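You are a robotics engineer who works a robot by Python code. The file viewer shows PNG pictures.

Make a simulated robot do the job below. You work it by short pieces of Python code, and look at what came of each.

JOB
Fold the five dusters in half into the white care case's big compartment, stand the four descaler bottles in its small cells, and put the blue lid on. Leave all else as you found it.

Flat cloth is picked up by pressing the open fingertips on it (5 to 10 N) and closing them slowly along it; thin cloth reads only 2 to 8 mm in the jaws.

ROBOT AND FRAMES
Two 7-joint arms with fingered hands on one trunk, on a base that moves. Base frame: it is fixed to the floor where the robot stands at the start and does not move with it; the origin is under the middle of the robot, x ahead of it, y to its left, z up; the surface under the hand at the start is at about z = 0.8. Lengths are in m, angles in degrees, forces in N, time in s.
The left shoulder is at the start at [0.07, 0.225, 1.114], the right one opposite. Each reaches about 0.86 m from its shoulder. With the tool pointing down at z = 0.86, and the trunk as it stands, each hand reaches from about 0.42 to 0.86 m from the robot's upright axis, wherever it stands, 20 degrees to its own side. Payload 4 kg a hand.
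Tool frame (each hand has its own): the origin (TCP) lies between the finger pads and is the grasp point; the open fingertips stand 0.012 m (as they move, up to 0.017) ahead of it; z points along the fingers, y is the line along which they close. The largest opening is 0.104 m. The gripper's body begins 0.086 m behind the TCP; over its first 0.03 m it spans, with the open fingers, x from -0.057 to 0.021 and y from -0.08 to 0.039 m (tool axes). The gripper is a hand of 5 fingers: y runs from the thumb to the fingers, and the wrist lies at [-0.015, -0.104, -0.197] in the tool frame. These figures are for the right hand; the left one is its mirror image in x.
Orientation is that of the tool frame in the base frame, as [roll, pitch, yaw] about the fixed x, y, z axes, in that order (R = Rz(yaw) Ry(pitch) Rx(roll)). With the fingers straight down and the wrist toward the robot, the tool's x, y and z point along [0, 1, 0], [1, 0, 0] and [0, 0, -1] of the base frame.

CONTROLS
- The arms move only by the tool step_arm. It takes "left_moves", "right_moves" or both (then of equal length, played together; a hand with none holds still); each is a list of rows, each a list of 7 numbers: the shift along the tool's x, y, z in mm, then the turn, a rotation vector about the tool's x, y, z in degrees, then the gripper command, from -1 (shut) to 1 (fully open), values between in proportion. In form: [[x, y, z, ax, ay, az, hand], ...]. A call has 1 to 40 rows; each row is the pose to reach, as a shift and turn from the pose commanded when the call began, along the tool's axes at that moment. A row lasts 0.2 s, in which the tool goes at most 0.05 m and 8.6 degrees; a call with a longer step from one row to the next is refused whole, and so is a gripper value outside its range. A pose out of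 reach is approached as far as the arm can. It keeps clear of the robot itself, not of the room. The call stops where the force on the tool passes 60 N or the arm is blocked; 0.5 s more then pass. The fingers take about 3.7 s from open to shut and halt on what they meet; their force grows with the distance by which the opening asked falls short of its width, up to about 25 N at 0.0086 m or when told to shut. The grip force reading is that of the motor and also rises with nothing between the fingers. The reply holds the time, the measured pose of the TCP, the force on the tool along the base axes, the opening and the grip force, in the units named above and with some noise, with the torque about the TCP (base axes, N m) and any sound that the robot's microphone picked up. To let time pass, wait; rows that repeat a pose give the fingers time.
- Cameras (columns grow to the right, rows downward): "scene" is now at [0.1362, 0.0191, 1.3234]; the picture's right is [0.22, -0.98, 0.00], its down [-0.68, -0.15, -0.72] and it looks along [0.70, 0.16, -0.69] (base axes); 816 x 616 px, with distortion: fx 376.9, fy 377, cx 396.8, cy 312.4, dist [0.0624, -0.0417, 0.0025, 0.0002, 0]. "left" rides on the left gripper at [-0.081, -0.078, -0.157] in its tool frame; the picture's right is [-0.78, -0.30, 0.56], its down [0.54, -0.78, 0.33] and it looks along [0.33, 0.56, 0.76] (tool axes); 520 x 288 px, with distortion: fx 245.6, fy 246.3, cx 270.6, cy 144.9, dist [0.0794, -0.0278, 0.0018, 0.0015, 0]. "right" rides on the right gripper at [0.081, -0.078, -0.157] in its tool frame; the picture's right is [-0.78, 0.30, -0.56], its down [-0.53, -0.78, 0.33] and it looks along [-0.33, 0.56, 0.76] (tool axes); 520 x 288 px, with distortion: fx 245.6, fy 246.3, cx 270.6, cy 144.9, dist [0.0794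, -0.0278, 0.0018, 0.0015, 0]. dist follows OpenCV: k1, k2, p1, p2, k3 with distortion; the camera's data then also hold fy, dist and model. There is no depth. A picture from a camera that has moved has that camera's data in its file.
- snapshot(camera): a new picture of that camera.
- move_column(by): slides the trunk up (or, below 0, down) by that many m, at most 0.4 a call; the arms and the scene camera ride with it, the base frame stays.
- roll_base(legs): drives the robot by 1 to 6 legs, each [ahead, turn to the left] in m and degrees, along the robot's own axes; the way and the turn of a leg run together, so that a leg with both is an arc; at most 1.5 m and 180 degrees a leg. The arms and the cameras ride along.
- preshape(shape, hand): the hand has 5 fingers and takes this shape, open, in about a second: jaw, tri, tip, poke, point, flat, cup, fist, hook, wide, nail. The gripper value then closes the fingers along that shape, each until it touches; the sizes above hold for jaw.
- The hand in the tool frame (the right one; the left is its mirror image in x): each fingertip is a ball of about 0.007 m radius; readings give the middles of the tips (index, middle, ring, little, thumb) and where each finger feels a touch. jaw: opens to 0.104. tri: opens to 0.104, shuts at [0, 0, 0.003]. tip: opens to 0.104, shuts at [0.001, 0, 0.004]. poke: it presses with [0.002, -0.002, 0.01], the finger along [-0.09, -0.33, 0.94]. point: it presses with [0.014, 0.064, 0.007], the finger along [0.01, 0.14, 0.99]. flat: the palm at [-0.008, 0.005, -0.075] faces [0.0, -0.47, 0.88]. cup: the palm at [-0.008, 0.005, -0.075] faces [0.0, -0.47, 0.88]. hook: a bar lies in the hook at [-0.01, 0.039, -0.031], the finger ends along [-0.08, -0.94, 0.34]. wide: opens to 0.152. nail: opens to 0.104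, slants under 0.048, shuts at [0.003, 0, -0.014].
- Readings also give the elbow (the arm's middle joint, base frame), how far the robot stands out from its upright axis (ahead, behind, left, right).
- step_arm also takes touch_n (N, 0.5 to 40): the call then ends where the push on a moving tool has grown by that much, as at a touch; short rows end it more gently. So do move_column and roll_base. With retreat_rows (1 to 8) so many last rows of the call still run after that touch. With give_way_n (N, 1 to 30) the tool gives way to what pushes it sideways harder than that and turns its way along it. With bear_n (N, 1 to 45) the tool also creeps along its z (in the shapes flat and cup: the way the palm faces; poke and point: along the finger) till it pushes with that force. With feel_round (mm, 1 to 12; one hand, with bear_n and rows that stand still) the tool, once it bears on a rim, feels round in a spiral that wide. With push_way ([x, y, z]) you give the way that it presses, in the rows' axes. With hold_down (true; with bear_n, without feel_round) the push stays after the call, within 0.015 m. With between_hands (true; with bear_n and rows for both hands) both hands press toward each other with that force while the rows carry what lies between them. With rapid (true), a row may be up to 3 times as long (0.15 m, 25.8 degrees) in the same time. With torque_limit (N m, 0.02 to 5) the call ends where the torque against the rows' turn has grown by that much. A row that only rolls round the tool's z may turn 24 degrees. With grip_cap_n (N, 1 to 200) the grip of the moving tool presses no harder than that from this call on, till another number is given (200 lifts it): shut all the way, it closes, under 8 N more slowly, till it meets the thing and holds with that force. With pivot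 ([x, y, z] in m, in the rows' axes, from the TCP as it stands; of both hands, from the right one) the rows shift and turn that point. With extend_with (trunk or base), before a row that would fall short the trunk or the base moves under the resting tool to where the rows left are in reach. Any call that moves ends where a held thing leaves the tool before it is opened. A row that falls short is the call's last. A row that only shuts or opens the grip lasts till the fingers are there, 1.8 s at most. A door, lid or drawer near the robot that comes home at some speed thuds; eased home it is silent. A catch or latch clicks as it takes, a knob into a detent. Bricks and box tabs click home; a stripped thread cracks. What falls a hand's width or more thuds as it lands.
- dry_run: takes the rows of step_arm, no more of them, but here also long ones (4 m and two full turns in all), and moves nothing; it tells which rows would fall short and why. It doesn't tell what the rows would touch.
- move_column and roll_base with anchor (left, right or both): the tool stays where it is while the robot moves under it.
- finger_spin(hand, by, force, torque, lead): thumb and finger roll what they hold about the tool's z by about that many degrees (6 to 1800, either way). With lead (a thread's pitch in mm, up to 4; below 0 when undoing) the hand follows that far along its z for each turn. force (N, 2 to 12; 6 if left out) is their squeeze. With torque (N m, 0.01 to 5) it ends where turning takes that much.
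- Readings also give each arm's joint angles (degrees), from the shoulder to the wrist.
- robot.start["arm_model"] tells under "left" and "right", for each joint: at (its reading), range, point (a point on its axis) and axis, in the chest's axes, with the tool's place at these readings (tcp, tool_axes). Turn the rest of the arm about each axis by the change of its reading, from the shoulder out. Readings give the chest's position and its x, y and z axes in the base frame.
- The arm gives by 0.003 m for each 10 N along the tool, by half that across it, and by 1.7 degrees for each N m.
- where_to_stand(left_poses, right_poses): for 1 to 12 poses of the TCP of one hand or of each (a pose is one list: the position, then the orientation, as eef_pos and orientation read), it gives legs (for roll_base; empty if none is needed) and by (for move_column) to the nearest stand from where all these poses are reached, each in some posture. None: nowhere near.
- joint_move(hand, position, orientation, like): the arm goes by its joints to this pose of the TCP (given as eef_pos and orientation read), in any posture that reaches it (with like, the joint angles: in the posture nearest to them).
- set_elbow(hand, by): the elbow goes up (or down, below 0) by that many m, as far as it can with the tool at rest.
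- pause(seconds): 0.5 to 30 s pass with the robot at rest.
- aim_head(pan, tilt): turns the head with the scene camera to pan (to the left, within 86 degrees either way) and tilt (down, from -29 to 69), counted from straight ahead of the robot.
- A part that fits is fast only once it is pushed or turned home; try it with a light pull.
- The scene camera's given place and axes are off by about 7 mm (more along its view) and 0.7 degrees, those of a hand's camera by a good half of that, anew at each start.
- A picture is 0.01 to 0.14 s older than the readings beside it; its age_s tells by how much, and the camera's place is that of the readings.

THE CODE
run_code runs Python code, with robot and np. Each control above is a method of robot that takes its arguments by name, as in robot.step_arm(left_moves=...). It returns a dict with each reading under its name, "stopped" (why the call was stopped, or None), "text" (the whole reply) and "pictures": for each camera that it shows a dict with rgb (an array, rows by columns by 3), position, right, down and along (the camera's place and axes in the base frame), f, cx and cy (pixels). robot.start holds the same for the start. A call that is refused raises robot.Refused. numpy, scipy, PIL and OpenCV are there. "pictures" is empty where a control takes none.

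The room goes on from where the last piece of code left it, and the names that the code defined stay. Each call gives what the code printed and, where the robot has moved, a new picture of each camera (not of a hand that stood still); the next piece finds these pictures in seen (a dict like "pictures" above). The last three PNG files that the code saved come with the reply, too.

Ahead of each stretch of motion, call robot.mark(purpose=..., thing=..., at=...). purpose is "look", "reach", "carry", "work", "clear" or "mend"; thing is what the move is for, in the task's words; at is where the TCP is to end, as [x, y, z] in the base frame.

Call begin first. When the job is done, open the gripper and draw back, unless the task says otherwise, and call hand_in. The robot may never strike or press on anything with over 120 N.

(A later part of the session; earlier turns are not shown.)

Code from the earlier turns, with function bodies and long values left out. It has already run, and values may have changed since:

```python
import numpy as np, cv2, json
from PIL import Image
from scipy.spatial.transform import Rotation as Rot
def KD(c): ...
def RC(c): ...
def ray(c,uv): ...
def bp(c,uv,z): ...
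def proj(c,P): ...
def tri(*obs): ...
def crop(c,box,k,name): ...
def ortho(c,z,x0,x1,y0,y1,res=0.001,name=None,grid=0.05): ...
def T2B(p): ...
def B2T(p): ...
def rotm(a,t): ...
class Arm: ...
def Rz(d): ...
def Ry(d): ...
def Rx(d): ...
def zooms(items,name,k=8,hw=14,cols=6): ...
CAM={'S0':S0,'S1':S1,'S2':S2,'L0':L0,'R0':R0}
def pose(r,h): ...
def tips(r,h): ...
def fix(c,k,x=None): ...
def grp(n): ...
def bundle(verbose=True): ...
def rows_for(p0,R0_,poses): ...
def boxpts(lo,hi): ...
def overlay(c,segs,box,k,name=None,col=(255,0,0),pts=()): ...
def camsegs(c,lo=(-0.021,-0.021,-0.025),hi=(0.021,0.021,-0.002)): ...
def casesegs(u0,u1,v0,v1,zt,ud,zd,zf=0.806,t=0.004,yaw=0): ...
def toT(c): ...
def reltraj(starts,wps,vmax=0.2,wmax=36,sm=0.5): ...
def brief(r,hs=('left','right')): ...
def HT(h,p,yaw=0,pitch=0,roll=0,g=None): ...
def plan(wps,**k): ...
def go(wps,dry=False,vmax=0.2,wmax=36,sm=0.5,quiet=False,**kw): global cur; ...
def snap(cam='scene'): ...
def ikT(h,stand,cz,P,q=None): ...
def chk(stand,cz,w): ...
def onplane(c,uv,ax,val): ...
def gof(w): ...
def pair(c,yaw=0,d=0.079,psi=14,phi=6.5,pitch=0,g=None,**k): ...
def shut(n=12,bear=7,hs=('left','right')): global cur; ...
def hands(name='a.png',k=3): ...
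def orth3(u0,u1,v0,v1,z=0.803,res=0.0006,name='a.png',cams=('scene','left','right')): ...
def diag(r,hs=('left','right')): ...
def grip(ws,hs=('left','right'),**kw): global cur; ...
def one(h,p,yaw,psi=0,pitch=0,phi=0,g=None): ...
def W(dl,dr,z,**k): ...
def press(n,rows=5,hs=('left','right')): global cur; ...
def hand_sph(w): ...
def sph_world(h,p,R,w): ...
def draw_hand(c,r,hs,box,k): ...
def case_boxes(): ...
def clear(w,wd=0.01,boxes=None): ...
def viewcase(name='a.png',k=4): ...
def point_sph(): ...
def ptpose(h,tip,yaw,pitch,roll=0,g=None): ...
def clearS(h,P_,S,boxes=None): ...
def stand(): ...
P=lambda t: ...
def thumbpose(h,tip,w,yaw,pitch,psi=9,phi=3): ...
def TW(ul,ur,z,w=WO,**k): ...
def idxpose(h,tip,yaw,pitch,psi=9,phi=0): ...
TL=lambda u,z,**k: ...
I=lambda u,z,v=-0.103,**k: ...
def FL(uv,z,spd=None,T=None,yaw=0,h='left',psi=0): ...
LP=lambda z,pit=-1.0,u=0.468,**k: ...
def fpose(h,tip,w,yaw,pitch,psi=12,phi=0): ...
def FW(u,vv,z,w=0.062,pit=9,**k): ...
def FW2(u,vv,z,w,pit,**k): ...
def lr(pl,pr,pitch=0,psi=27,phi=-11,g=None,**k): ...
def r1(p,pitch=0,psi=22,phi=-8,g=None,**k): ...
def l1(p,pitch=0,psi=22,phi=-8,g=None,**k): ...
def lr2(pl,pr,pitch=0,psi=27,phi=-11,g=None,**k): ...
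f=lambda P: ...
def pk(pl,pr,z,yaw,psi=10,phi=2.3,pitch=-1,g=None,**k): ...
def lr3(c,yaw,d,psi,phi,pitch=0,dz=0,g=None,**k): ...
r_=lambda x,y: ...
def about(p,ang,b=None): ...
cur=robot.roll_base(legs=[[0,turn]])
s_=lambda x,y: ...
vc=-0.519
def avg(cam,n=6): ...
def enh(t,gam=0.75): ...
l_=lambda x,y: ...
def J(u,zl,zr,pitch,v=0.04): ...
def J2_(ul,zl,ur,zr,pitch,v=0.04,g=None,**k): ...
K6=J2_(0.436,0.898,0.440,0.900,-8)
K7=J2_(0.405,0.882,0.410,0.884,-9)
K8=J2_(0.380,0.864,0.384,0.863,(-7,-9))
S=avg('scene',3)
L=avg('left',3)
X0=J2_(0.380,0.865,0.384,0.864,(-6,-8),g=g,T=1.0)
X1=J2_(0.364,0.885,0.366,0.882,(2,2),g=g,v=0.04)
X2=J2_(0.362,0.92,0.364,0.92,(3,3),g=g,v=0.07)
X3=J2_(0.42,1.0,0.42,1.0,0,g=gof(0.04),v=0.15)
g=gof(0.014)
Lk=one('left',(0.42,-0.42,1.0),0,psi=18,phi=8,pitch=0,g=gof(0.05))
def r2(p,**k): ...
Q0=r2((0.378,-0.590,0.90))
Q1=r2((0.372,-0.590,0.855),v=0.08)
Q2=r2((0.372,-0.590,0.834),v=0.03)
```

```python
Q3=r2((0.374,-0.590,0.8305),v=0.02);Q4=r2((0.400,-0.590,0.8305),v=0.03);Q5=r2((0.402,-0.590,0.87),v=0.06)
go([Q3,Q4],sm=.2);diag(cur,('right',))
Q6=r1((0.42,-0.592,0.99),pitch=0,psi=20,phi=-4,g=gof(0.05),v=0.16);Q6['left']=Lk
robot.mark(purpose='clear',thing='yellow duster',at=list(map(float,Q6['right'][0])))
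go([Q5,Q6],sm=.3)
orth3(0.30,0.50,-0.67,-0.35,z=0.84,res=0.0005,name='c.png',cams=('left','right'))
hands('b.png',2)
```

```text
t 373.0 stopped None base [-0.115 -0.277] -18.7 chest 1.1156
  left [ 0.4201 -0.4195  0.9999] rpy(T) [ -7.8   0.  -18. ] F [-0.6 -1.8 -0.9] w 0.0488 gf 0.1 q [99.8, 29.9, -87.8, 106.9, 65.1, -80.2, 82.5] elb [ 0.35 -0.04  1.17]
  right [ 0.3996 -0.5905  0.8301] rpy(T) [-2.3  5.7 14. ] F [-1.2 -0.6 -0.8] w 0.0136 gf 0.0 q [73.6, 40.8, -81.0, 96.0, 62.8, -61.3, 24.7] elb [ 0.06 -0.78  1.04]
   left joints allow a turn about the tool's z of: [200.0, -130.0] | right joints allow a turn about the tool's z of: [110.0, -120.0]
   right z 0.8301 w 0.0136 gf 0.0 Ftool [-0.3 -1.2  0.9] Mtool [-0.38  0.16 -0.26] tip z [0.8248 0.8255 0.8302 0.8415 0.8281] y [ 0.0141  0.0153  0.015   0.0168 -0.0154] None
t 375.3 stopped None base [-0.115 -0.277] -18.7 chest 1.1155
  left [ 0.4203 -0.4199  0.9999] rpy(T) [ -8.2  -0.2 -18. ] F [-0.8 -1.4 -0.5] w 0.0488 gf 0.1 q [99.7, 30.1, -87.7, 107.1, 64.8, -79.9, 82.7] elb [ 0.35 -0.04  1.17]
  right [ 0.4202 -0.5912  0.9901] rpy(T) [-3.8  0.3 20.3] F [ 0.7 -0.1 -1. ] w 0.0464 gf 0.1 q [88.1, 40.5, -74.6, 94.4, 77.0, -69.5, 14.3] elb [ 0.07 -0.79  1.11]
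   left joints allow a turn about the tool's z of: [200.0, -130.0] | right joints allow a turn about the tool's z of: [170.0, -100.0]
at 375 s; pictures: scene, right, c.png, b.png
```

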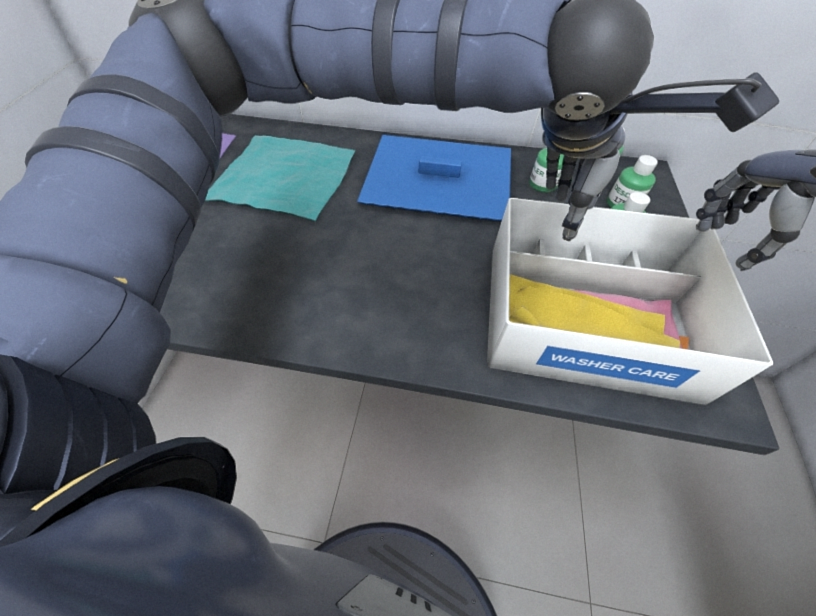

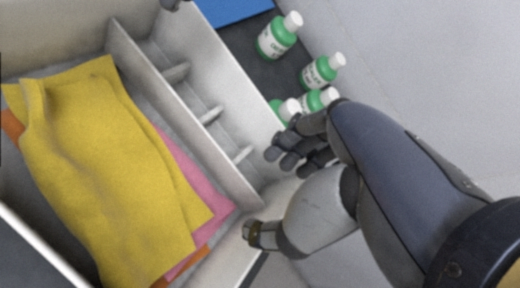

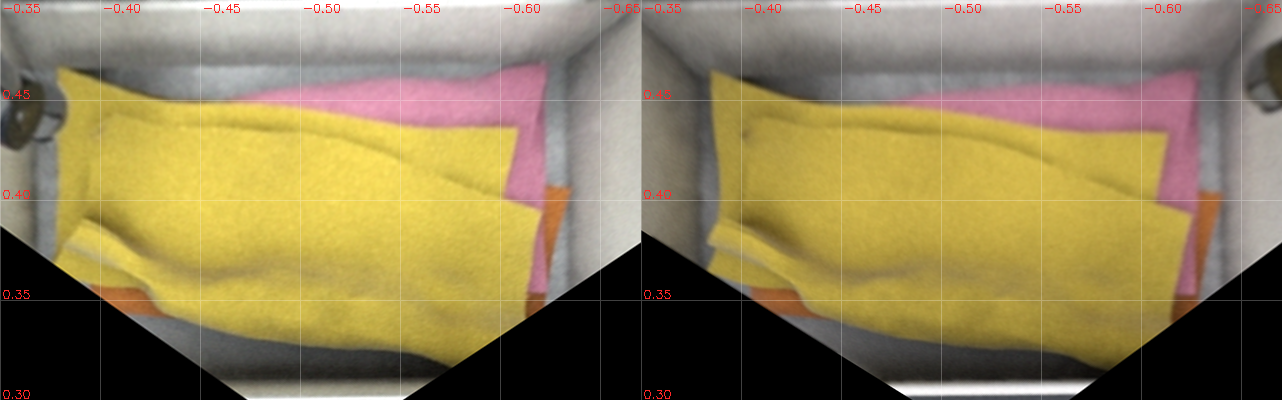

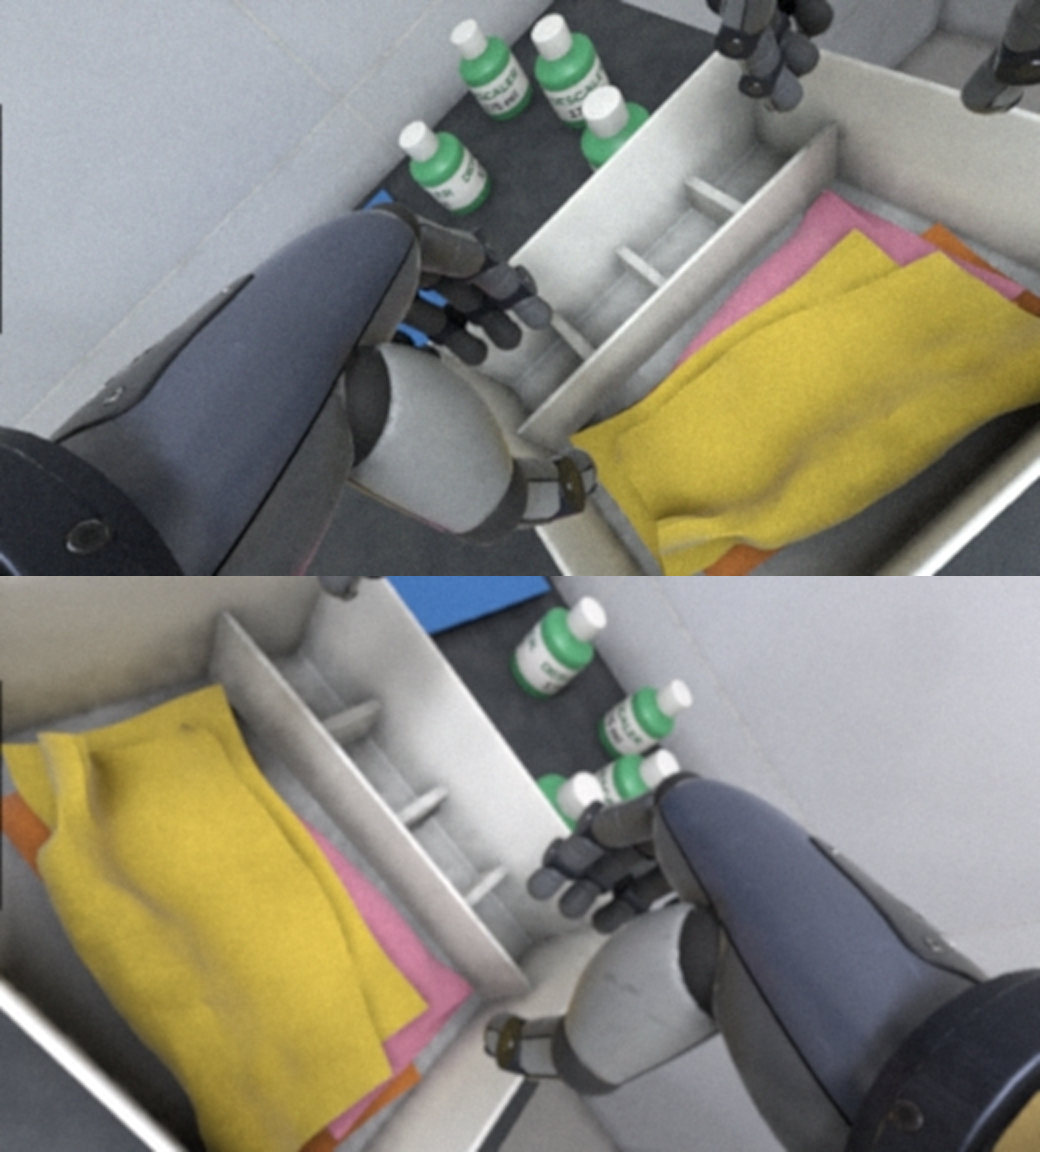

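```python
S=avg('scene',3);L=avg('left',3);R_=avg('right',3)
l_=lambda x,y:(L,(x/2,y/2));r_=lambda x,y:(R_,(x/2,(y-576)/2))
print('top R',tri(l_(942,251),r_(392,1075)))
print('bottom R',tri(l_(856,229),r_(428,1007)))
print('bottom L',tri(l_(570,437),r_(222,686)))
print('top L',tri(l_(617,440),r_(200,727)))
print('pink R',tri(l_(828,191),r_(472,990)))
print('pleat L',tri(l_(657,518),r_(80,737)))
Image.fromarray(overlay(S,[],(490,240,780,410),5)).save('a.png')
```

```text
top R (array([ 0.3978, -0.6328,  0.8169]), [0.0004, 0.0004])
bottom R (array([ 0.4426, -0.62  ,  0.8163]), [0.0001, 0.0001])
bottom L (array([ 0.4765, -0.3752,  0.815 ]), [0.0006, 0.0006])
top L (array([ 0.4405, -0.4043,  0.8387]), [0.0011, 0.0011])
pink R (array([ 0.4774, -0.6368,  0.8122]), [0.0001, 0.0001])
pleat L (array([ 0.3891, -0.3949,  0.8489]), [0.0006, 0.0006])
at 375 s; pictures: a.png
```

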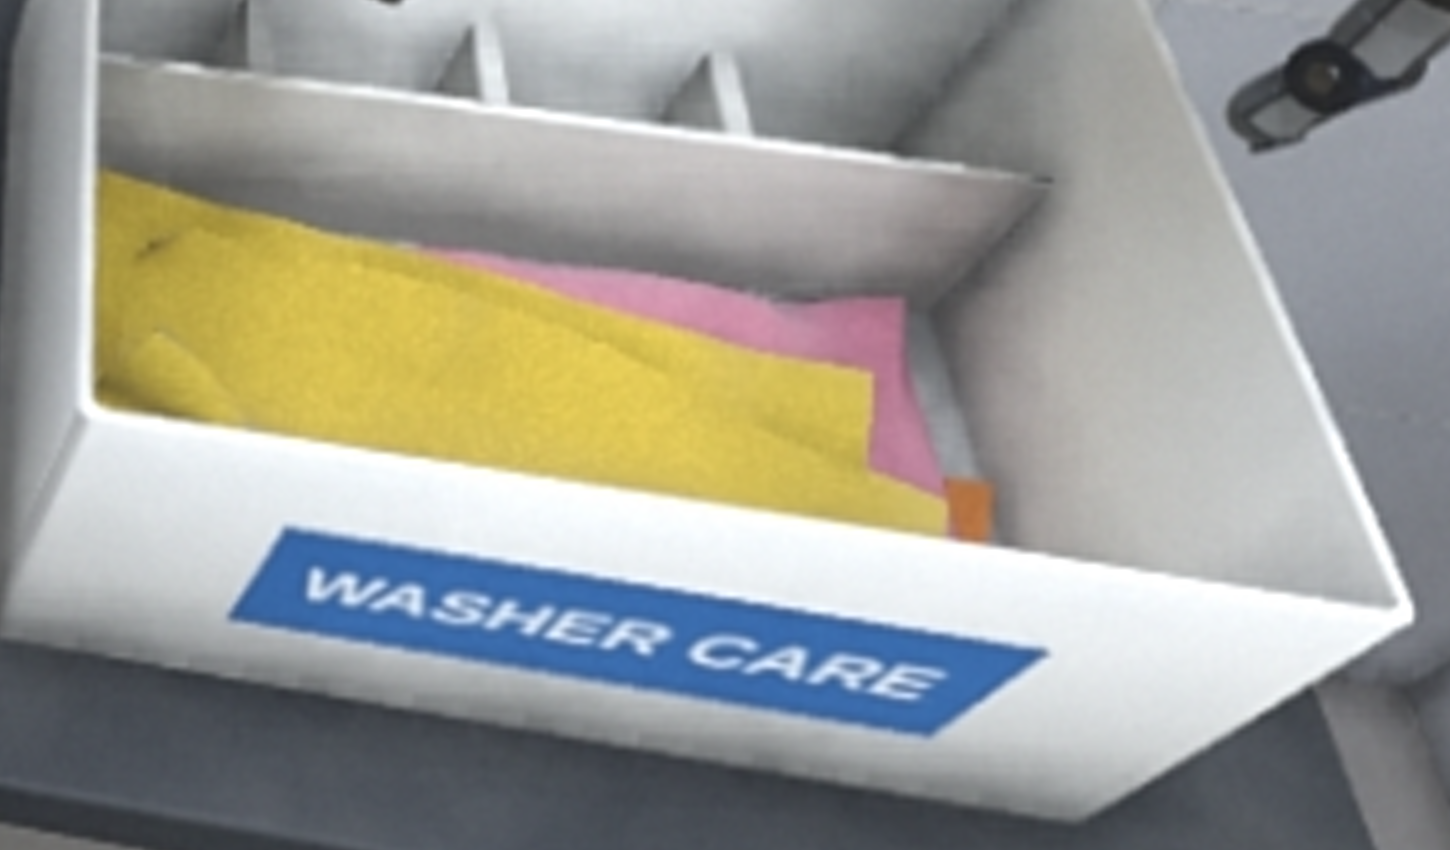

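```python
g=gof(0.014)
def r2(p,**k): return r1(p,pitch=6,psi=14,phi=-3,g=g,**k)
robot.mark(purpose='mend',thing='yellow duster',at=list(map(float,T2B((0.406,-0.592,0.824)))))
print(clear(r2((0.372,-0.592,0.822)),0.014))
go([r2((0.378,-0.592,0.90)),r2((0.372,-0.592,0.85),v=0.1),r2((0.372,-0.592,0.827),v=0.04)],sm=.3,quiet=True);diag(cur,('right',))
z0=pose(cur,'right')[0][2]
go([r2((0.372,-0.592,z0),T=1.0),r2((0.405,-0.592,z0),v=0.025)],sm=.2,bear_n=2.5,quiet=True);diag(cur,('right',));print(cur['stopped'],B2T(pose(cur,'right')[0]))
hands('b.png',2)
```

```text
{'near': 16, 'far': 115, 'R': 7, 'L': 159, 'div': 46, 'floor': 4}
   right z 0.8270 w 0.014 gf 0.0 Ftool [-0.4  0.3 -0.9] Mtool [-0.15  0.13 -0.28] tip z [0.8212 0.8224 0.827  0.8386 0.8246] y [ 0.0135  0.0142  0.014   0.0169 -0.0156] None
   right z 0.8228 w 0.0152 gf 0.1 Ftool [ 0.3 -1.2 -2.6] Mtool [-0.28  0.01 -0.37] tip z [0.8169 0.8181 0.8226 0.8342 0.8205] y [ 0.0135  0.0142  0.014   0.0169 -0.0156] None
None [ 0.4044 -0.5928  0.8228]
at 381 s; pictures: scene, right, b.png
```

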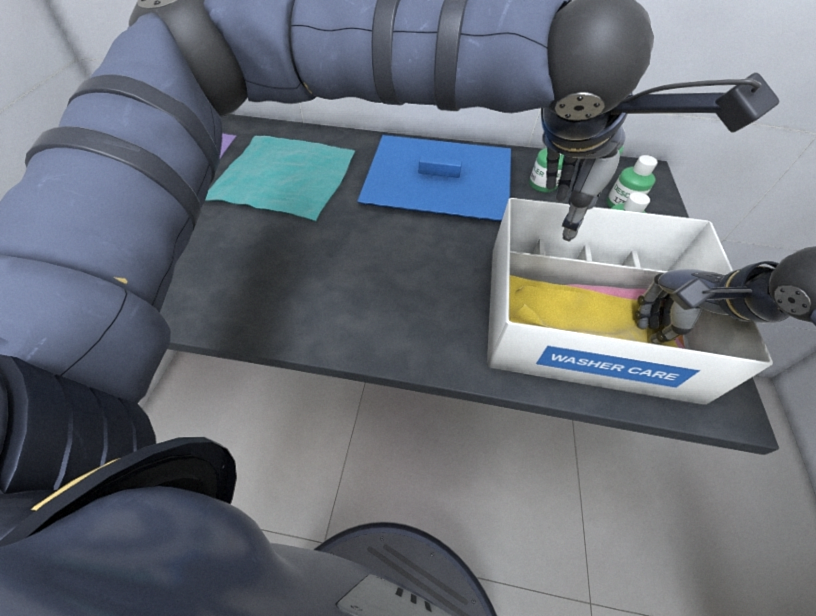

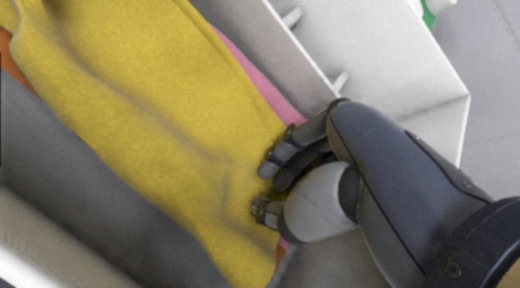

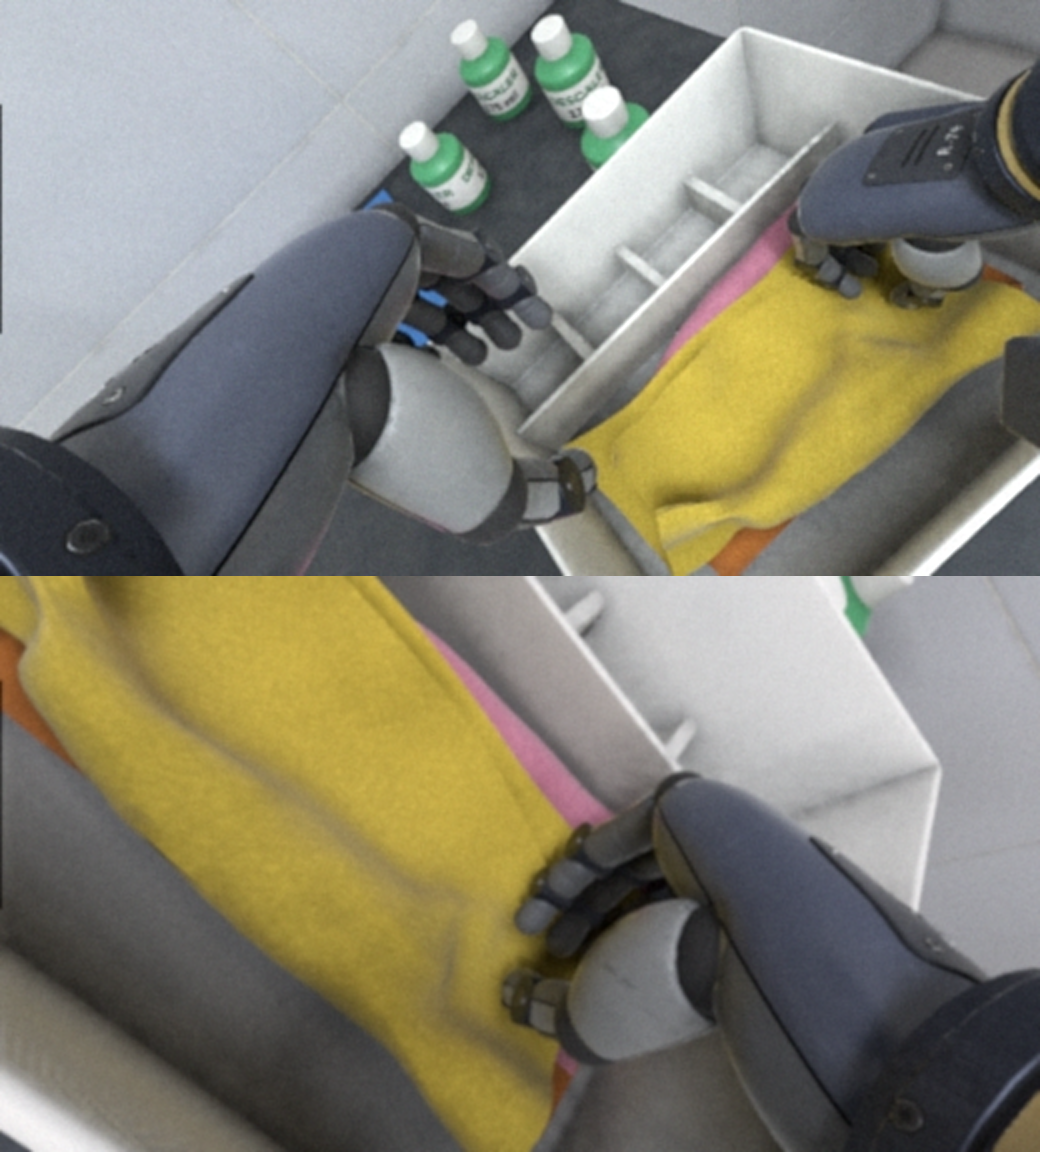

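```python
robot.mark(purpose='clear',thing='yellow duster',at=list(T2B([0.41,-0.60,1.0])))
go([r1((0.404,-0.593,0.86),pitch=6,psi=14,phi=-3,g=gof(0.015),v=0.08),r1((0.41,-0.60,1.0),pitch=3,psi=14,phi=-3,g=gof(0.05))])
orth3(0.30,0.50,-0.67,-0.35,z=0.825,res=0.0005,cams=('left','right'))
viewcase('b.png')
hands('c.png',2)
```

```text
t 383.1 stopped None base [-0.115 -0.277] -18.7 chest 1.1157
  right [ 0.4111 -0.5996  0.9988] rpy(T) [-2.4  3.2 13.9] F [-0.  -1.6 -2.3] w 0.0496 gf 0.1 q [89.0, 40.3, -73.4, 94.2, 76.3, -75.0, 20.4] elb [ 0.07 -0.78  1.12]
   right joints allow a turn about the tool's z of: [150.0, -100.0]
at 383 s; pictures: scene, right, a.png, b.png, c.png
```

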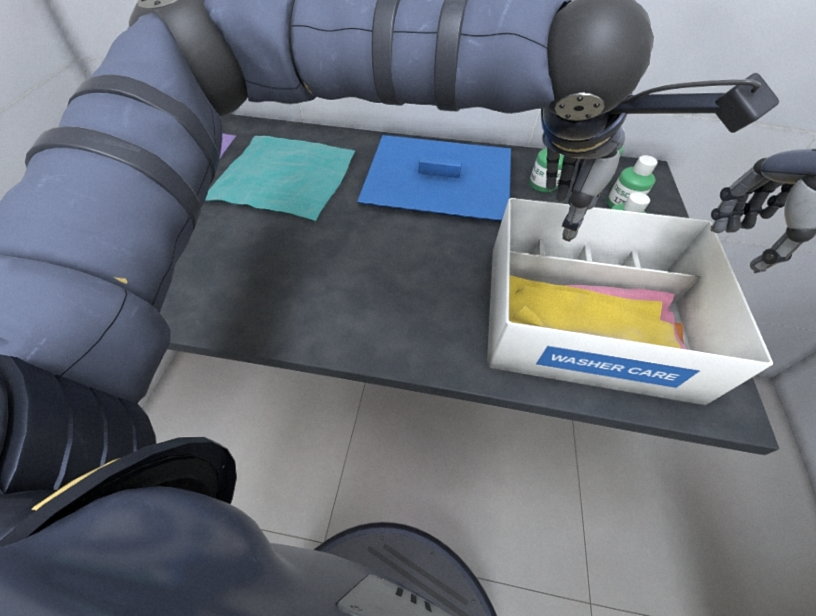

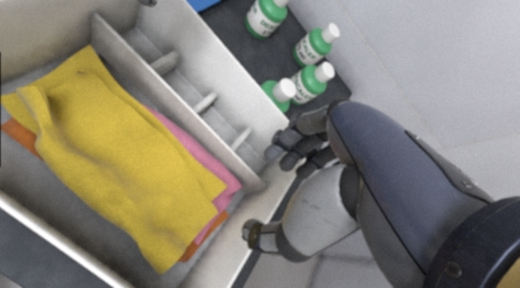

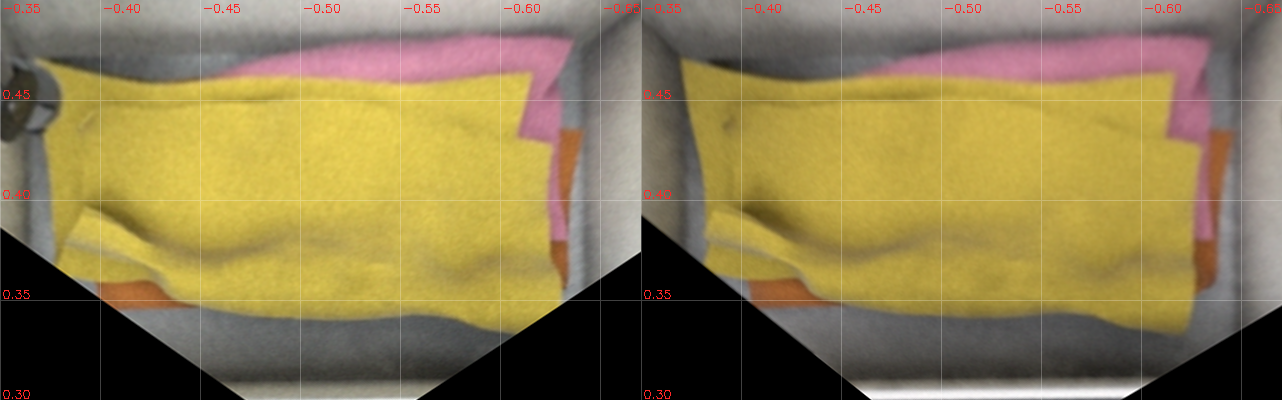

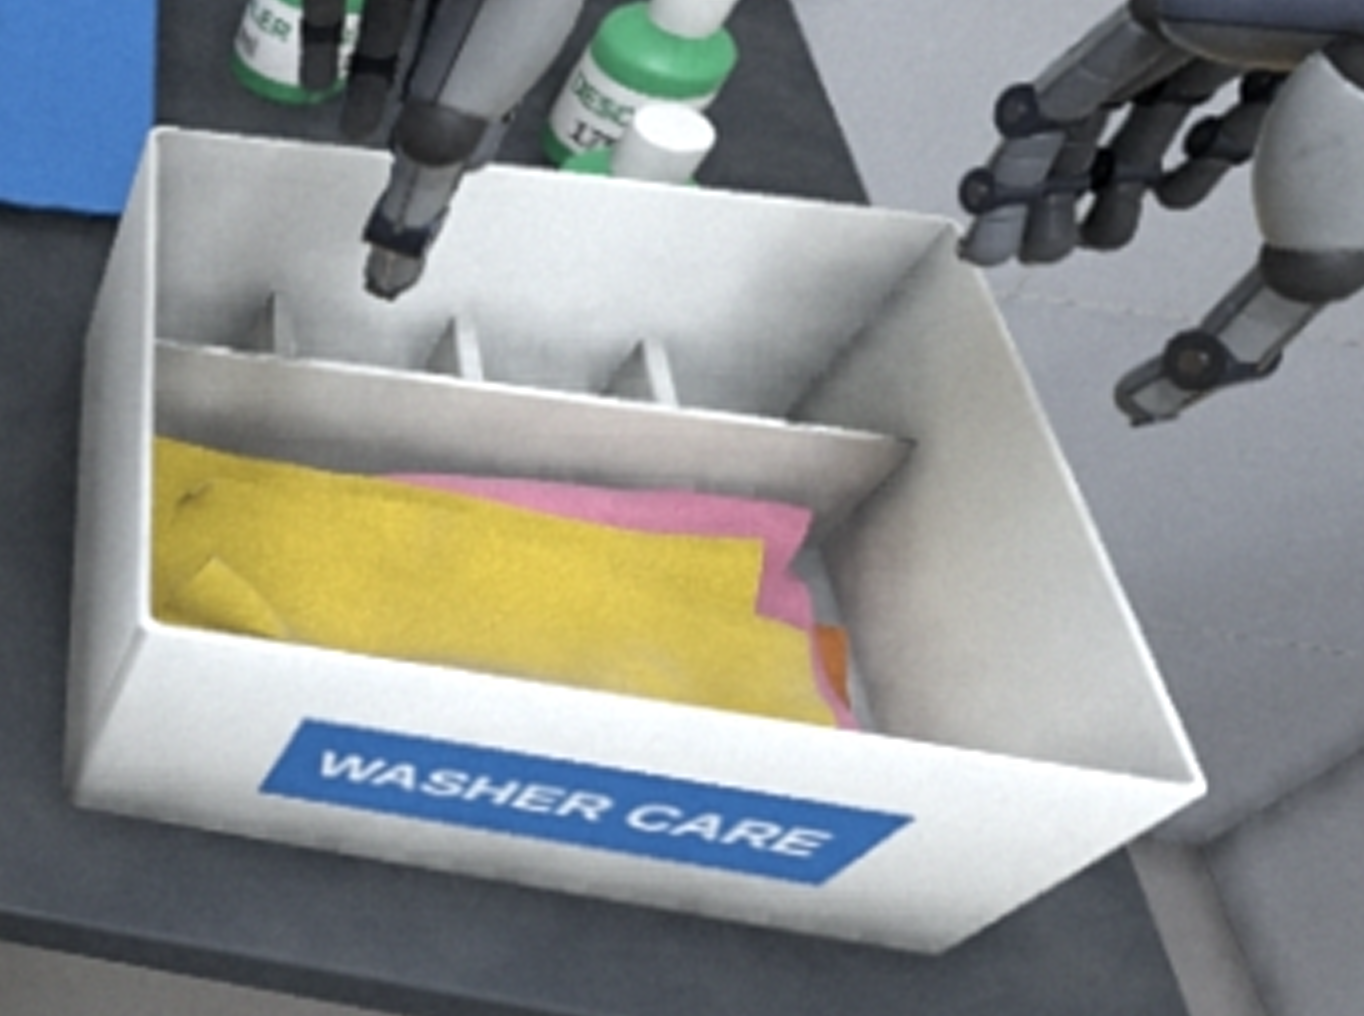

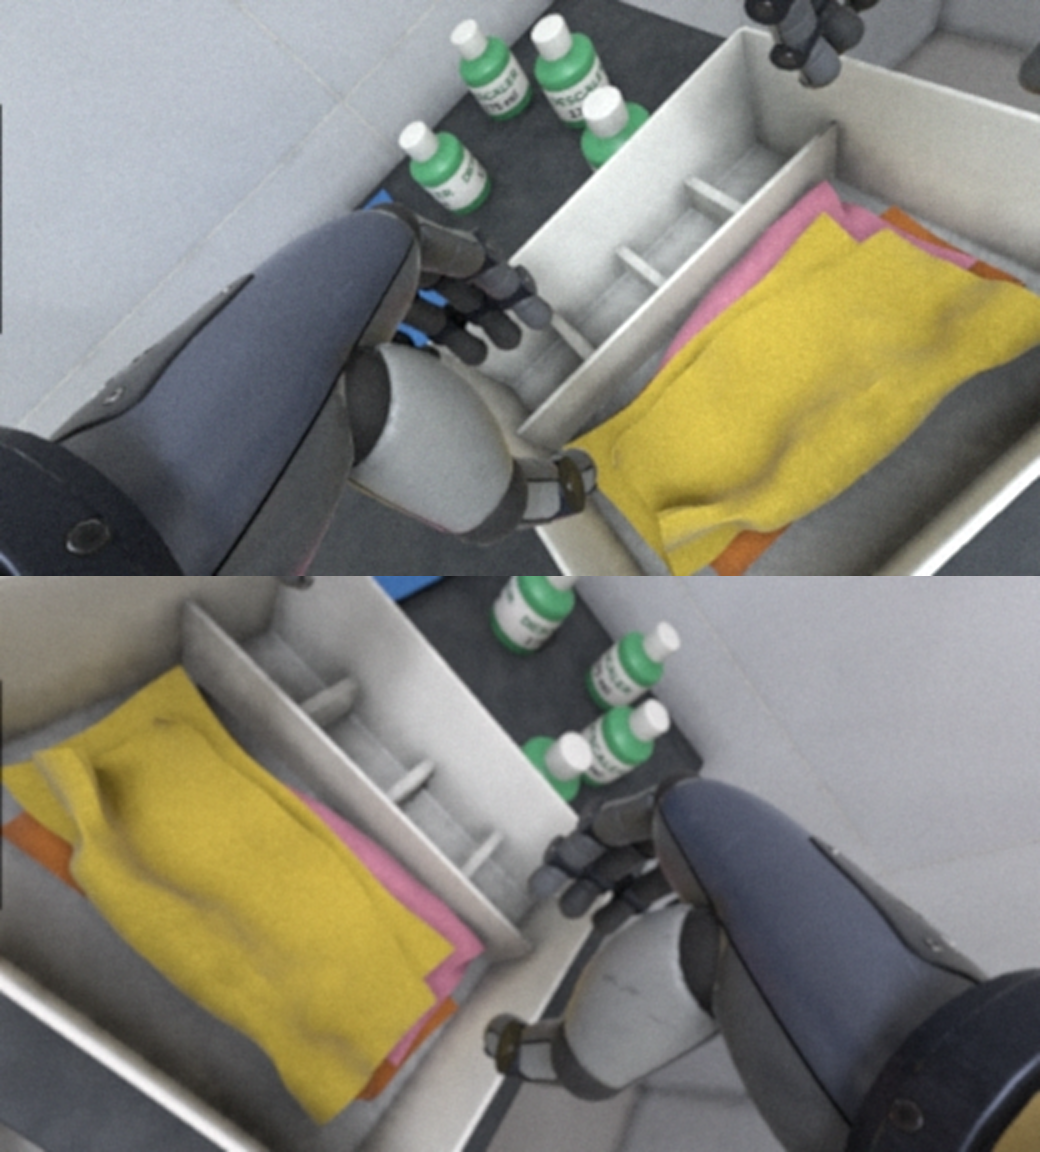

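```python
cl=avg('left',8);cr=avg('right',8);cs=avg('scene',8)
CAM['Ly']=cl;CAM['Ry']=cr;CAM['Sy']=cs
o=[]
for c in (cl,cr):
    ortho(c,0.828,0.31,0.49,-0.66,-0.35,0.0003,'a.png',grid=0.02);o.append(np.array(Image.open('a.png')))
Image.fromarray(np.vstack(o)).save('a.png')
o=[]
for c in (cl,cr):
    im=ortho(c,0.828,0.31,0.49,-0.66,-0.35,0.0003).astype(float)
    g=im[...,:2].mean(2);g=cv2.GaussianBlur(g,(0,0),2);b=cv2.GaussianBlur(g,(0,0),25)
    o.append(np.clip(128+(g-b)*7,0,255).astype(np.uint8))
Image.fromarray(np.vstack(o)).save('b.png')
```

```text
at 383 s; pictures: a.png, b.png
```

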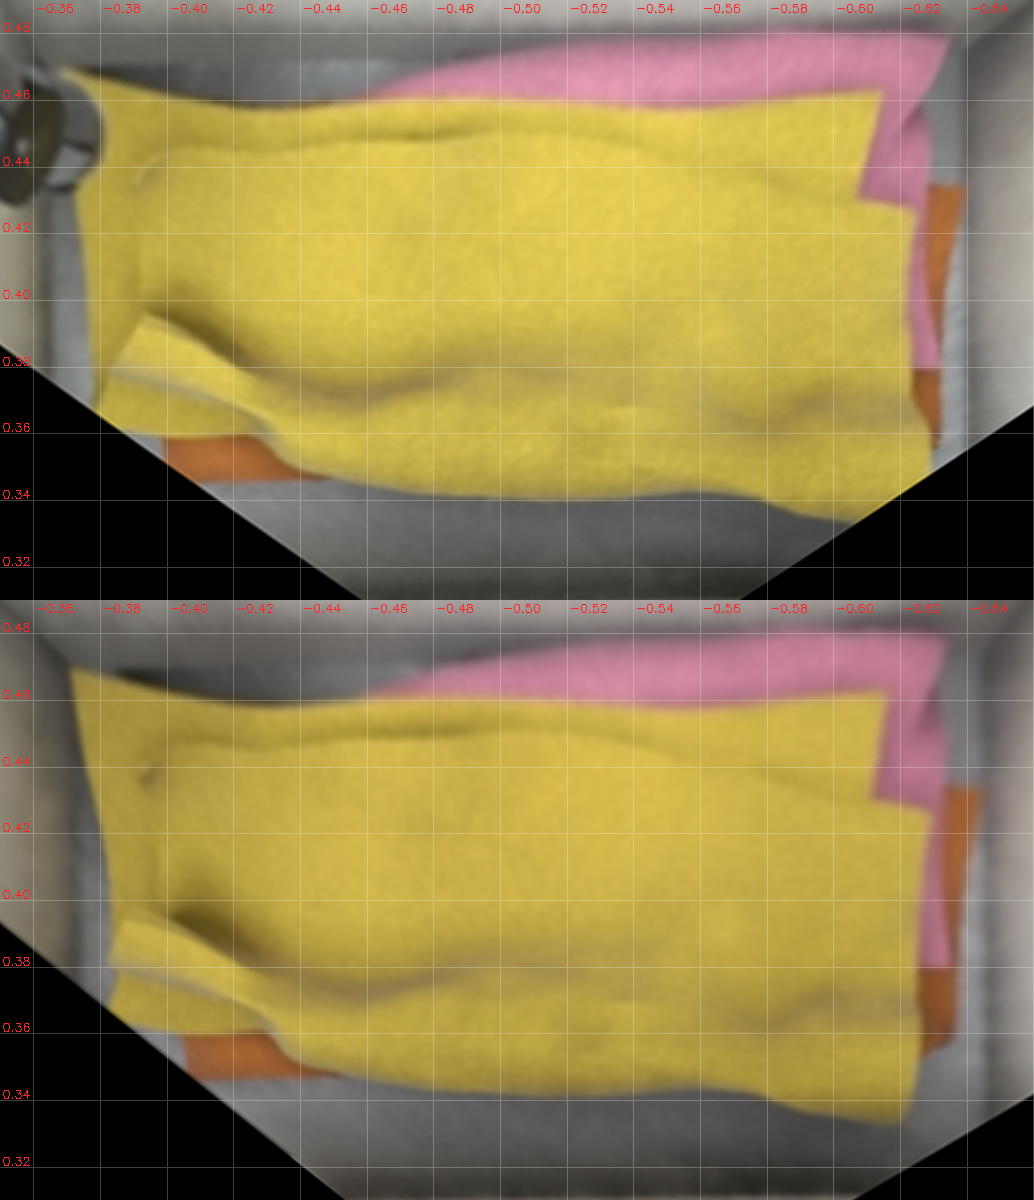

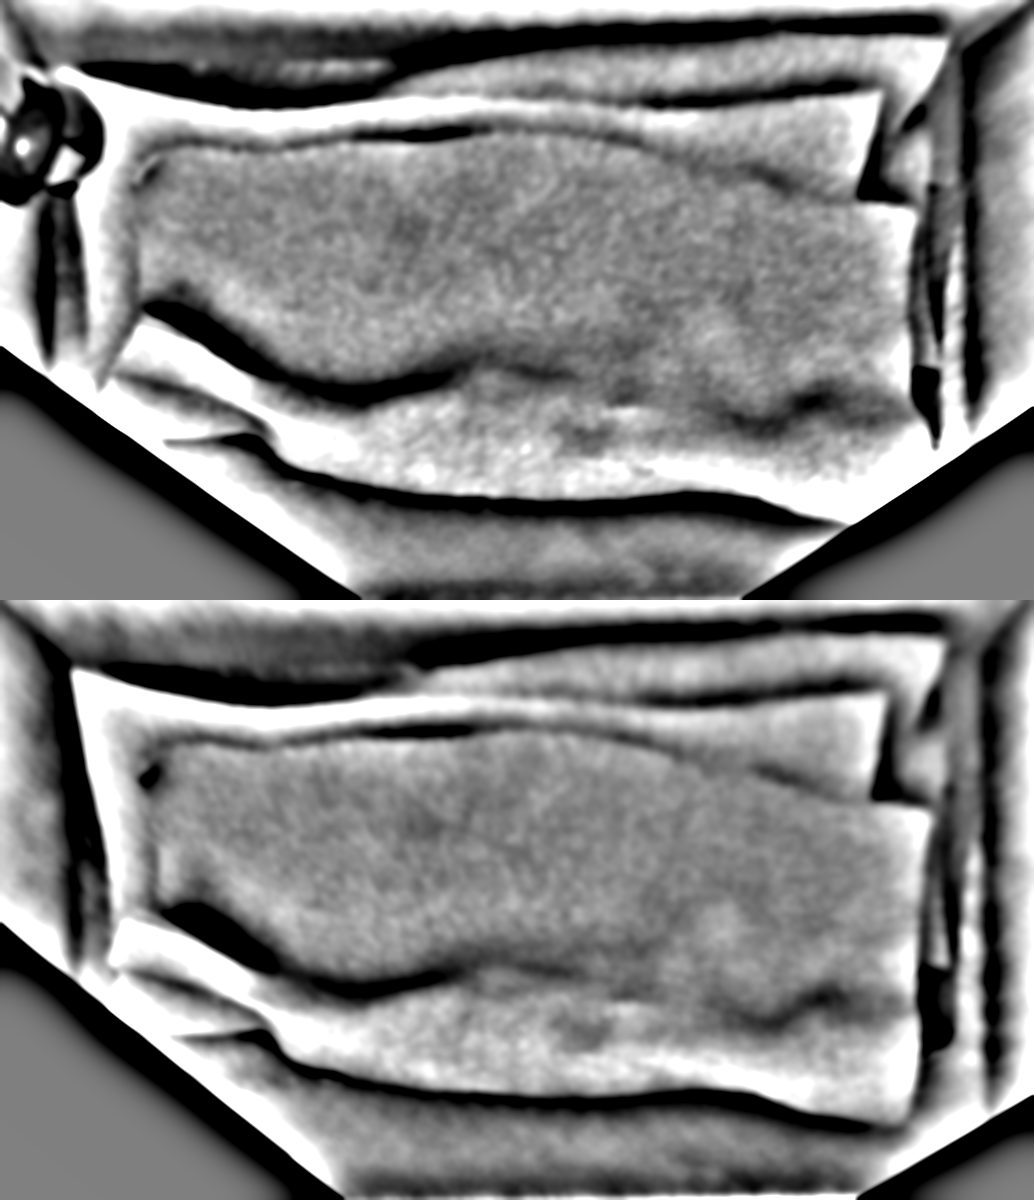

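```python
VC=-0.506
for d in (0.078,0.082,0.086):
    for psi in (10,14,18,22,26,30):
        row=''
        for phi in (-6,-3,0,3,6):
            c1=clear(lr3((0.38,VC,0.86),0,d,psi,phi,pitch=-5),0.012)
            row+=' | phi%3d h%4d w%4d'%(phi,c1['hands'],min(v for k,v in c1.items() if k!='hands'))
        print(d,psi,row)
print(c1)
```

```text
0.078 10  | phi -6 h -15 w  14 | phi -3 h -15 w  15 | phi  0 h -14 w  15 | phi  3 h  -8 w  14 | phi  6 h  10 w  11
0.078 14  | phi -6 h -15 w  14 | phi -3 h -11 w  15 | phi  0 h -11 w  16 | phi  3 h   7 w  16 | phi  6 h  25 w  13
0.078 18  | phi -6 h -11 w  14 | phi -3 h -12 w  15 | phi  0 h   5 w  16 | phi  3 h  22 w  17 | phi  6 h  40 w  15
0.078 22  | phi -6 h -11 w  15 | phi -3 h   5 w  16 | phi  0 h  21 w  17 | phi  3 h  38 w  18 | phi  6 h  55 w  17
0.078 26  | phi -6 h   7 w  15 | phi -3 h  22 w  17 | phi  0 h  38 w  18 | phi  3 h  54 w  19 | phi  6 h  70 w  19
0.078 30  | phi -6 h  25 w  16 | phi -3 h  40 w  18 | phi  0 h  55 w  19 | phi  3 h  70 w  21 | phi  6 h  85 w  21
0.082 10  | phi -6 h -15 w  14 | phi -3 h -16 w  14 | phi  0 h -14 w  14 | phi  3 h   0 w  10 | phi  6 h  18 w   7
0.082 14  | phi -6 h -15 w  14 | phi -3 h -13 w  15 | phi  0 h  -3 w  15 | phi  3 h  15 w  12 | phi  6 h  33 w   9
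0.082 18  | phi -6 h -13 w  14 | phi -3 h  -4 w  15 | phi  0 h  13 w  16 | phi  3 h  30 w  15 | phi  6 h  48 w  11
0.082 22  | phi -6 h  -3 w  15 | phi -3 h  13 w  16 | phi  0 h  29 w  17 | phi  3 h  46 w  18 | phi  6 h  63 w  14
0.082 26  | phi -6 h  15 w  15 | phi -3 h  30 w  17 | phi  0 h  46 w  18 | phi  3 h  62 w  19 | phi  6 h  78 w  16
0.082 30  | phi -6 h  33 w  16 | phi -3 h  48 w  18 | phi  0 h  63 w  19 | phi  3 h  78 w  21 | phi  6 h  93 w  18
0.086 10  | phi -6 h -14 w  11 | phi -3 h -14 w  10 | phi  0 h -10 w  10 | phi  3 h   8 w   6 | phi  6 h  26 w   3
0.086 14  | phi -6 h -12 w  13 | phi -3 h -12 w  12 | phi  0 h   5 w  11 | phi  3 h  23 w   9 | phi  6 h  41 w   5
0.086 18  | phi -6 h -12 w  14 | phi -3 h   4 w  14 | phi  0 h  21 w  13 | phi  3 h  38 w  11 | phi  6 h  56 w   8
0.086 22  | phi -6 h   5 w  15 | phi -3 h  21 w  16 | phi  0 h  37 w  15 | phi  3 h  54 w  14 | phi  6 h  71 w  10
0.086 26  | phi -6 h  23 w  15 | phi -3 h  38 w  17 | phi  0 h  54 w  17 | phi  3 h  70 w  17 | phi  6 h  86 w  12
0.086 30  | phi -6 h  41 w  16 | phi -3 h  56 w  18 | phi  0 h  71 w  19 | phi  3 h  86 w  18 | phi  6 h 101 w  14
{'near': 22, 'far': 105, 'R': 14, 'L': 14, 'div': 45, 'floor': 43, 'hands': 101}
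at 383 s; pictures: none, as the robot has not moved
```

```python
def legs_end(st,legs):
    u,v,h=st
    for a,t in legs:
        if abs(t)<1e-6: u+=a*np.cos(np.radians(h));v+=a*np.sin(np.radians(h))
        else:
            ch=2*a/np.radians(t)*np.sin(np.radians(t)/2);m=np.radians(h+t/2);u+=ch*np.cos(m);v+=ch*np.sin(m);h+=t
    return (round(u,3),round(v,3),round(h,1))
print(stand())
CASE_STAND=stand()
w=lr3((0.697,0.111,0.811),-2.7,0.083,13,3,pitch=-1)
for legs in ([[0,45],[0.18,0]],[[0,55],[0.2,0]],[[0,65],[0.22,-15]],[[0,75],[0.23,-30]],[[0,88],[0.25,-45]],[[0.2,60]],[[0.17,45]],[[0.1,80],[0.13,-40]]):
    s=legs_end(stand(),legs);print(legs);chk(s,1.116,w)
print(robot.where_to_stand(left_poses=[list(w['left'][0])+list(Rot.from_matrix(w['left'][1]).as_euler('xyz',degrees=True))],right_poses=[list(w['right'][0])+list(Rot.from_matrix(w['right'][1]).as_euler('xyz',degrees=True))])['text'])
for h in('left','right'): print([j['range'] for j in robot.start['arm_model'][h]['joints']] if 'joints' in robot.start['arm_model'][h] else robot.start['arm_model'][h].keys())
```

```text
(np.float64(-0.11512952008756665), np.float64(-0.2771367777910514), -18.7)
[[0, 45], [0.18, 0]]
(np.float64(0.046), np.float64(-0.197), 26.3) 1.116  l e0.000 a0.0 q[ 77  -2 -54  11  77 -54 -40] elb[0.31 0.15 1.05] r e0.000 a0.0 q[ 63  17 -65  75  27 -80  68] elb[ 0.5  -0.31  0.98]
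[[0, 55], [0.2, 0]]
(np.float64(0.046), np.float64(-0.159), 36.3) 1.116  l e0.021 a2.5 q[ 79 -14 -88  12 106 -46 -35] elb[0.28 0.17 1.06] r e0.000 a0.0 q[ 57  39 -62  93  30 -83  74] elb[ 0.54 -0.32  0.98]
[[0, 65], [0.22, -15]]
(np.float64(0.056), np.float64(-0.14), 31.3) 1.116  l e0.000 a0.0 q[ 75  -6 -65  23  78 -52 -26] elb[0.3  0.21 1.04] r e0.000 a0.0 q[ 58  35 -64  93  29 -83  73] elb[ 0.53 -0.32  0.98]
[[0, 75], [0.23, -30]]
(np.float64(0.056), np.float64(-0.127), 26.3) 1.116  l e0.000 a0.0 q[ 70   6 -63  42  69 -54 -13] elb[0.29 0.26 1.01] r e0.000 a0.0 q[ 59  30 -65  90  29 -81  70] elb[ 0.52 -0.31  0.97]
[[0, 88], [0.25, -45]]
(np.float64(0.052), np.float64(-0.1), 24.3) 1.116  l e0.000 a0.0 q[ 69   7 -63  48  66 -55  -7] elb[0.3  0.28 1.  ] r e0.000 a0.0 q[ 58  31 -64  91  29 -80  68] elb[ 0.5  -0.31  0.97]
[[0.2, 60]]
(np.float64(0.072), np.float64(-0.24), 41.3) 1.116  l e0.037 a4.5 q[ 79 -12 -85  13 107 -48 -43] elb[0.27 0.12 1.06] r e0.000 a0.0 q[ 61  34 -67  89  29 -86  80] elb[ 0.57 -0.32  0.99]
[[0.17, 45]]
(np.float64(0.05), np.float64(-0.266), 26.3) 1.116  l e0.016 a2.0 q[ 76   3 -50  12  77 -55 -45] elb[0.3  0.11 1.05] r e0.000 a0.0 q[ 67   5 -69  59  27 -75  69] elb[ 0.49 -0.31  1.  ]
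[[0.1, 80], [0.13, -40]]
(np.float64(0.066), np.float64(-0.16), 21.3) 1.116  l e0.000 a0.0 q[ 66  18 -57  53  67 -57 -12] elb[0.29 0.26 0.99] r e0.000 a0.0 q[ 63  17 -69  81  28 -80  69] elb[ 0.51 -0.31  0.98]
legs: [[0.0, 53.1], [0.375, 0.0], [0.0, -53.1]]
by: 0.0
dict_keys(['at', 'range', 'point', 'axis', 'slides', 'tcp', 'tool_axes'])
dict_keys(['at', 'range', 'point', 'axis', 'slides', 'tcp', 'tool_axes'])
at 383 s; pictures: scene
```

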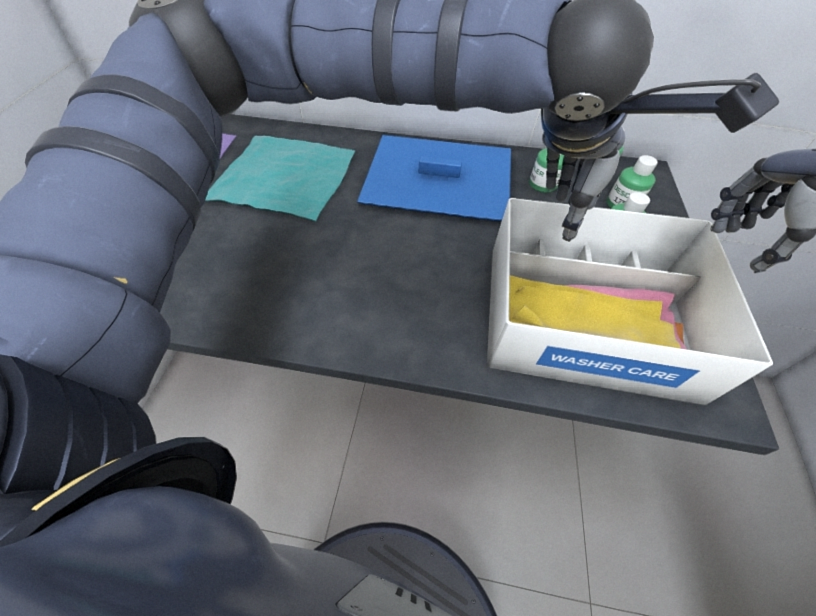

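```python
print(robot.start['arm_model']['left']['range']);print(robot.start['arm_model']['right']['range'])
for legs in ([[0,80],[0.235,-40]],[[0,90],[0.25,-50]],[[0,100],[0.28,-60]],[[0,70],[0.22,-25]]):
    s=legs_end(stand(),legs);print(legs);chk(s,1.116,w);chk(s,1.116,lr3((0.66,0.1,1.04),0,0.083,13,3,pitch=-1))
cs=CAM['Sy']
ortho(cs,0.803,0.5,0.9,-0.08,0.32,0.0005,'a.png')
print([k for k in CAM])
```

```text
[[-66.0, 170.0], [-23.0, 147.0], [-147.0, 147.0], [2.0, 144.0], [-164.0, 164.0], [-115.0, 115.0], [-172.0, 172.0]]
[[-66.0, 170.0], [-23.0, 147.0], [-147.0, 147.0], [2.0, 144.0], [-164.0, 164.0], [-115.0, 115.0], [-172.0, 172.0]]
[[0, 80], [0.235, -40]]
(np.float64(0.058), np.float64(-0.125), 21.3) 1.116  l e0.000 a0.0 q[ 66  15 -59  54  64 -57  -7] elb[0.3  0.28 0.99] r e0.000 a0.0 q[ 61  22 -66  85  28 -80  68] elb[ 0.5  -0.31  0.97]
(np.float64(0.058), np.float64(-0.125), 21.3) 1.116  l e0.000 a0.0 q[ 90  24 -67  70  77 -74  12] elb[0.29 0.33 1.12] r e0.000 a0.0 q[107  29 -93  94  70 -82  76] elb[ 0.52 -0.34  1.2 ]
[[0, 90], [0.25, -50]]
(np.float64(0.052), np.float64(-0.102), 21.3) 1.116  l e0.000 a0.0 q[ 67  13 -61  53  63 -56  -4] elb[0.3 0.3 1. ] r e0.000 a0.0 q[ 60  26 -65  88  29 -80  66] elb[ 0.49 -0.31  0.97]
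(np.float64(0.052), np.float64(-0.102), 21.3) 1.116  l e0.000 a0.0 q[ 90  21 -68  70  76 -74  14] elb[0.29 0.34 1.13] r e0.000 a0.0 q[107  33 -92  96  69 -82  74] elb[ 0.51 -0.34  1.2 ]
[[0, 100], [0.28, -60]]
(np.float64(0.052), np.float64(-0.068), 21.3) 1.116  l e0.000 a0.0 q[ 67  11 -63  56  61 -56   2] elb[0.3  0.32 0.99] r e0.000 a0.0 q[ 58  31 -63  92  30 -79  65] elb[ 0.49 -0.31  0.97]
(np.float64(0.052), np.float64(-0.068), 21.3) 1.116  l e0.000 a0.0 q[ 91  19 -69  72  75 -73  19] elb[0.3  0.36 1.13] r e0.000 a0.0 q[107  38 -91 101  70 -82  72] elb[ 0.51 -0.33  1.19]
[[0, 70], [0.22, -25]]
(np.float64(0.055), np.float64(-0.14), 26.3) 1.116  l e0.000 a0.0 q[ 70   5 -62  40  70 -54 -16] elb[0.29 0.24 1.01] r e0.000 a0.0 q[ 60  27 -65  88  29 -81  70] elb[ 0.52 -0.31  0.97]
(np.float64(0.055), np.float64(-0.14), 26.3) 1.116  l e0.000 a0.0 q[ 90  15 -66  61  78 -73   5] elb[0.28 0.3  1.13] r e0.000 a0.0 q[108  34 -94  96  69 -83  78] elb[ 0.53 -0.34  1.2 ]
['S0', 'S1', 'S2', 'L0', 'R0', 'S4', 'L4', 'R4', 'S3', 'S6', 'L6', 'R6', 'S20', 'L20', 'R20', 'S21', 'L21', 'R21', 'S22', 'L22', 'R22', 'Ly', 'Ry', 'Sy']
at 383 s; pictures: a.png
```

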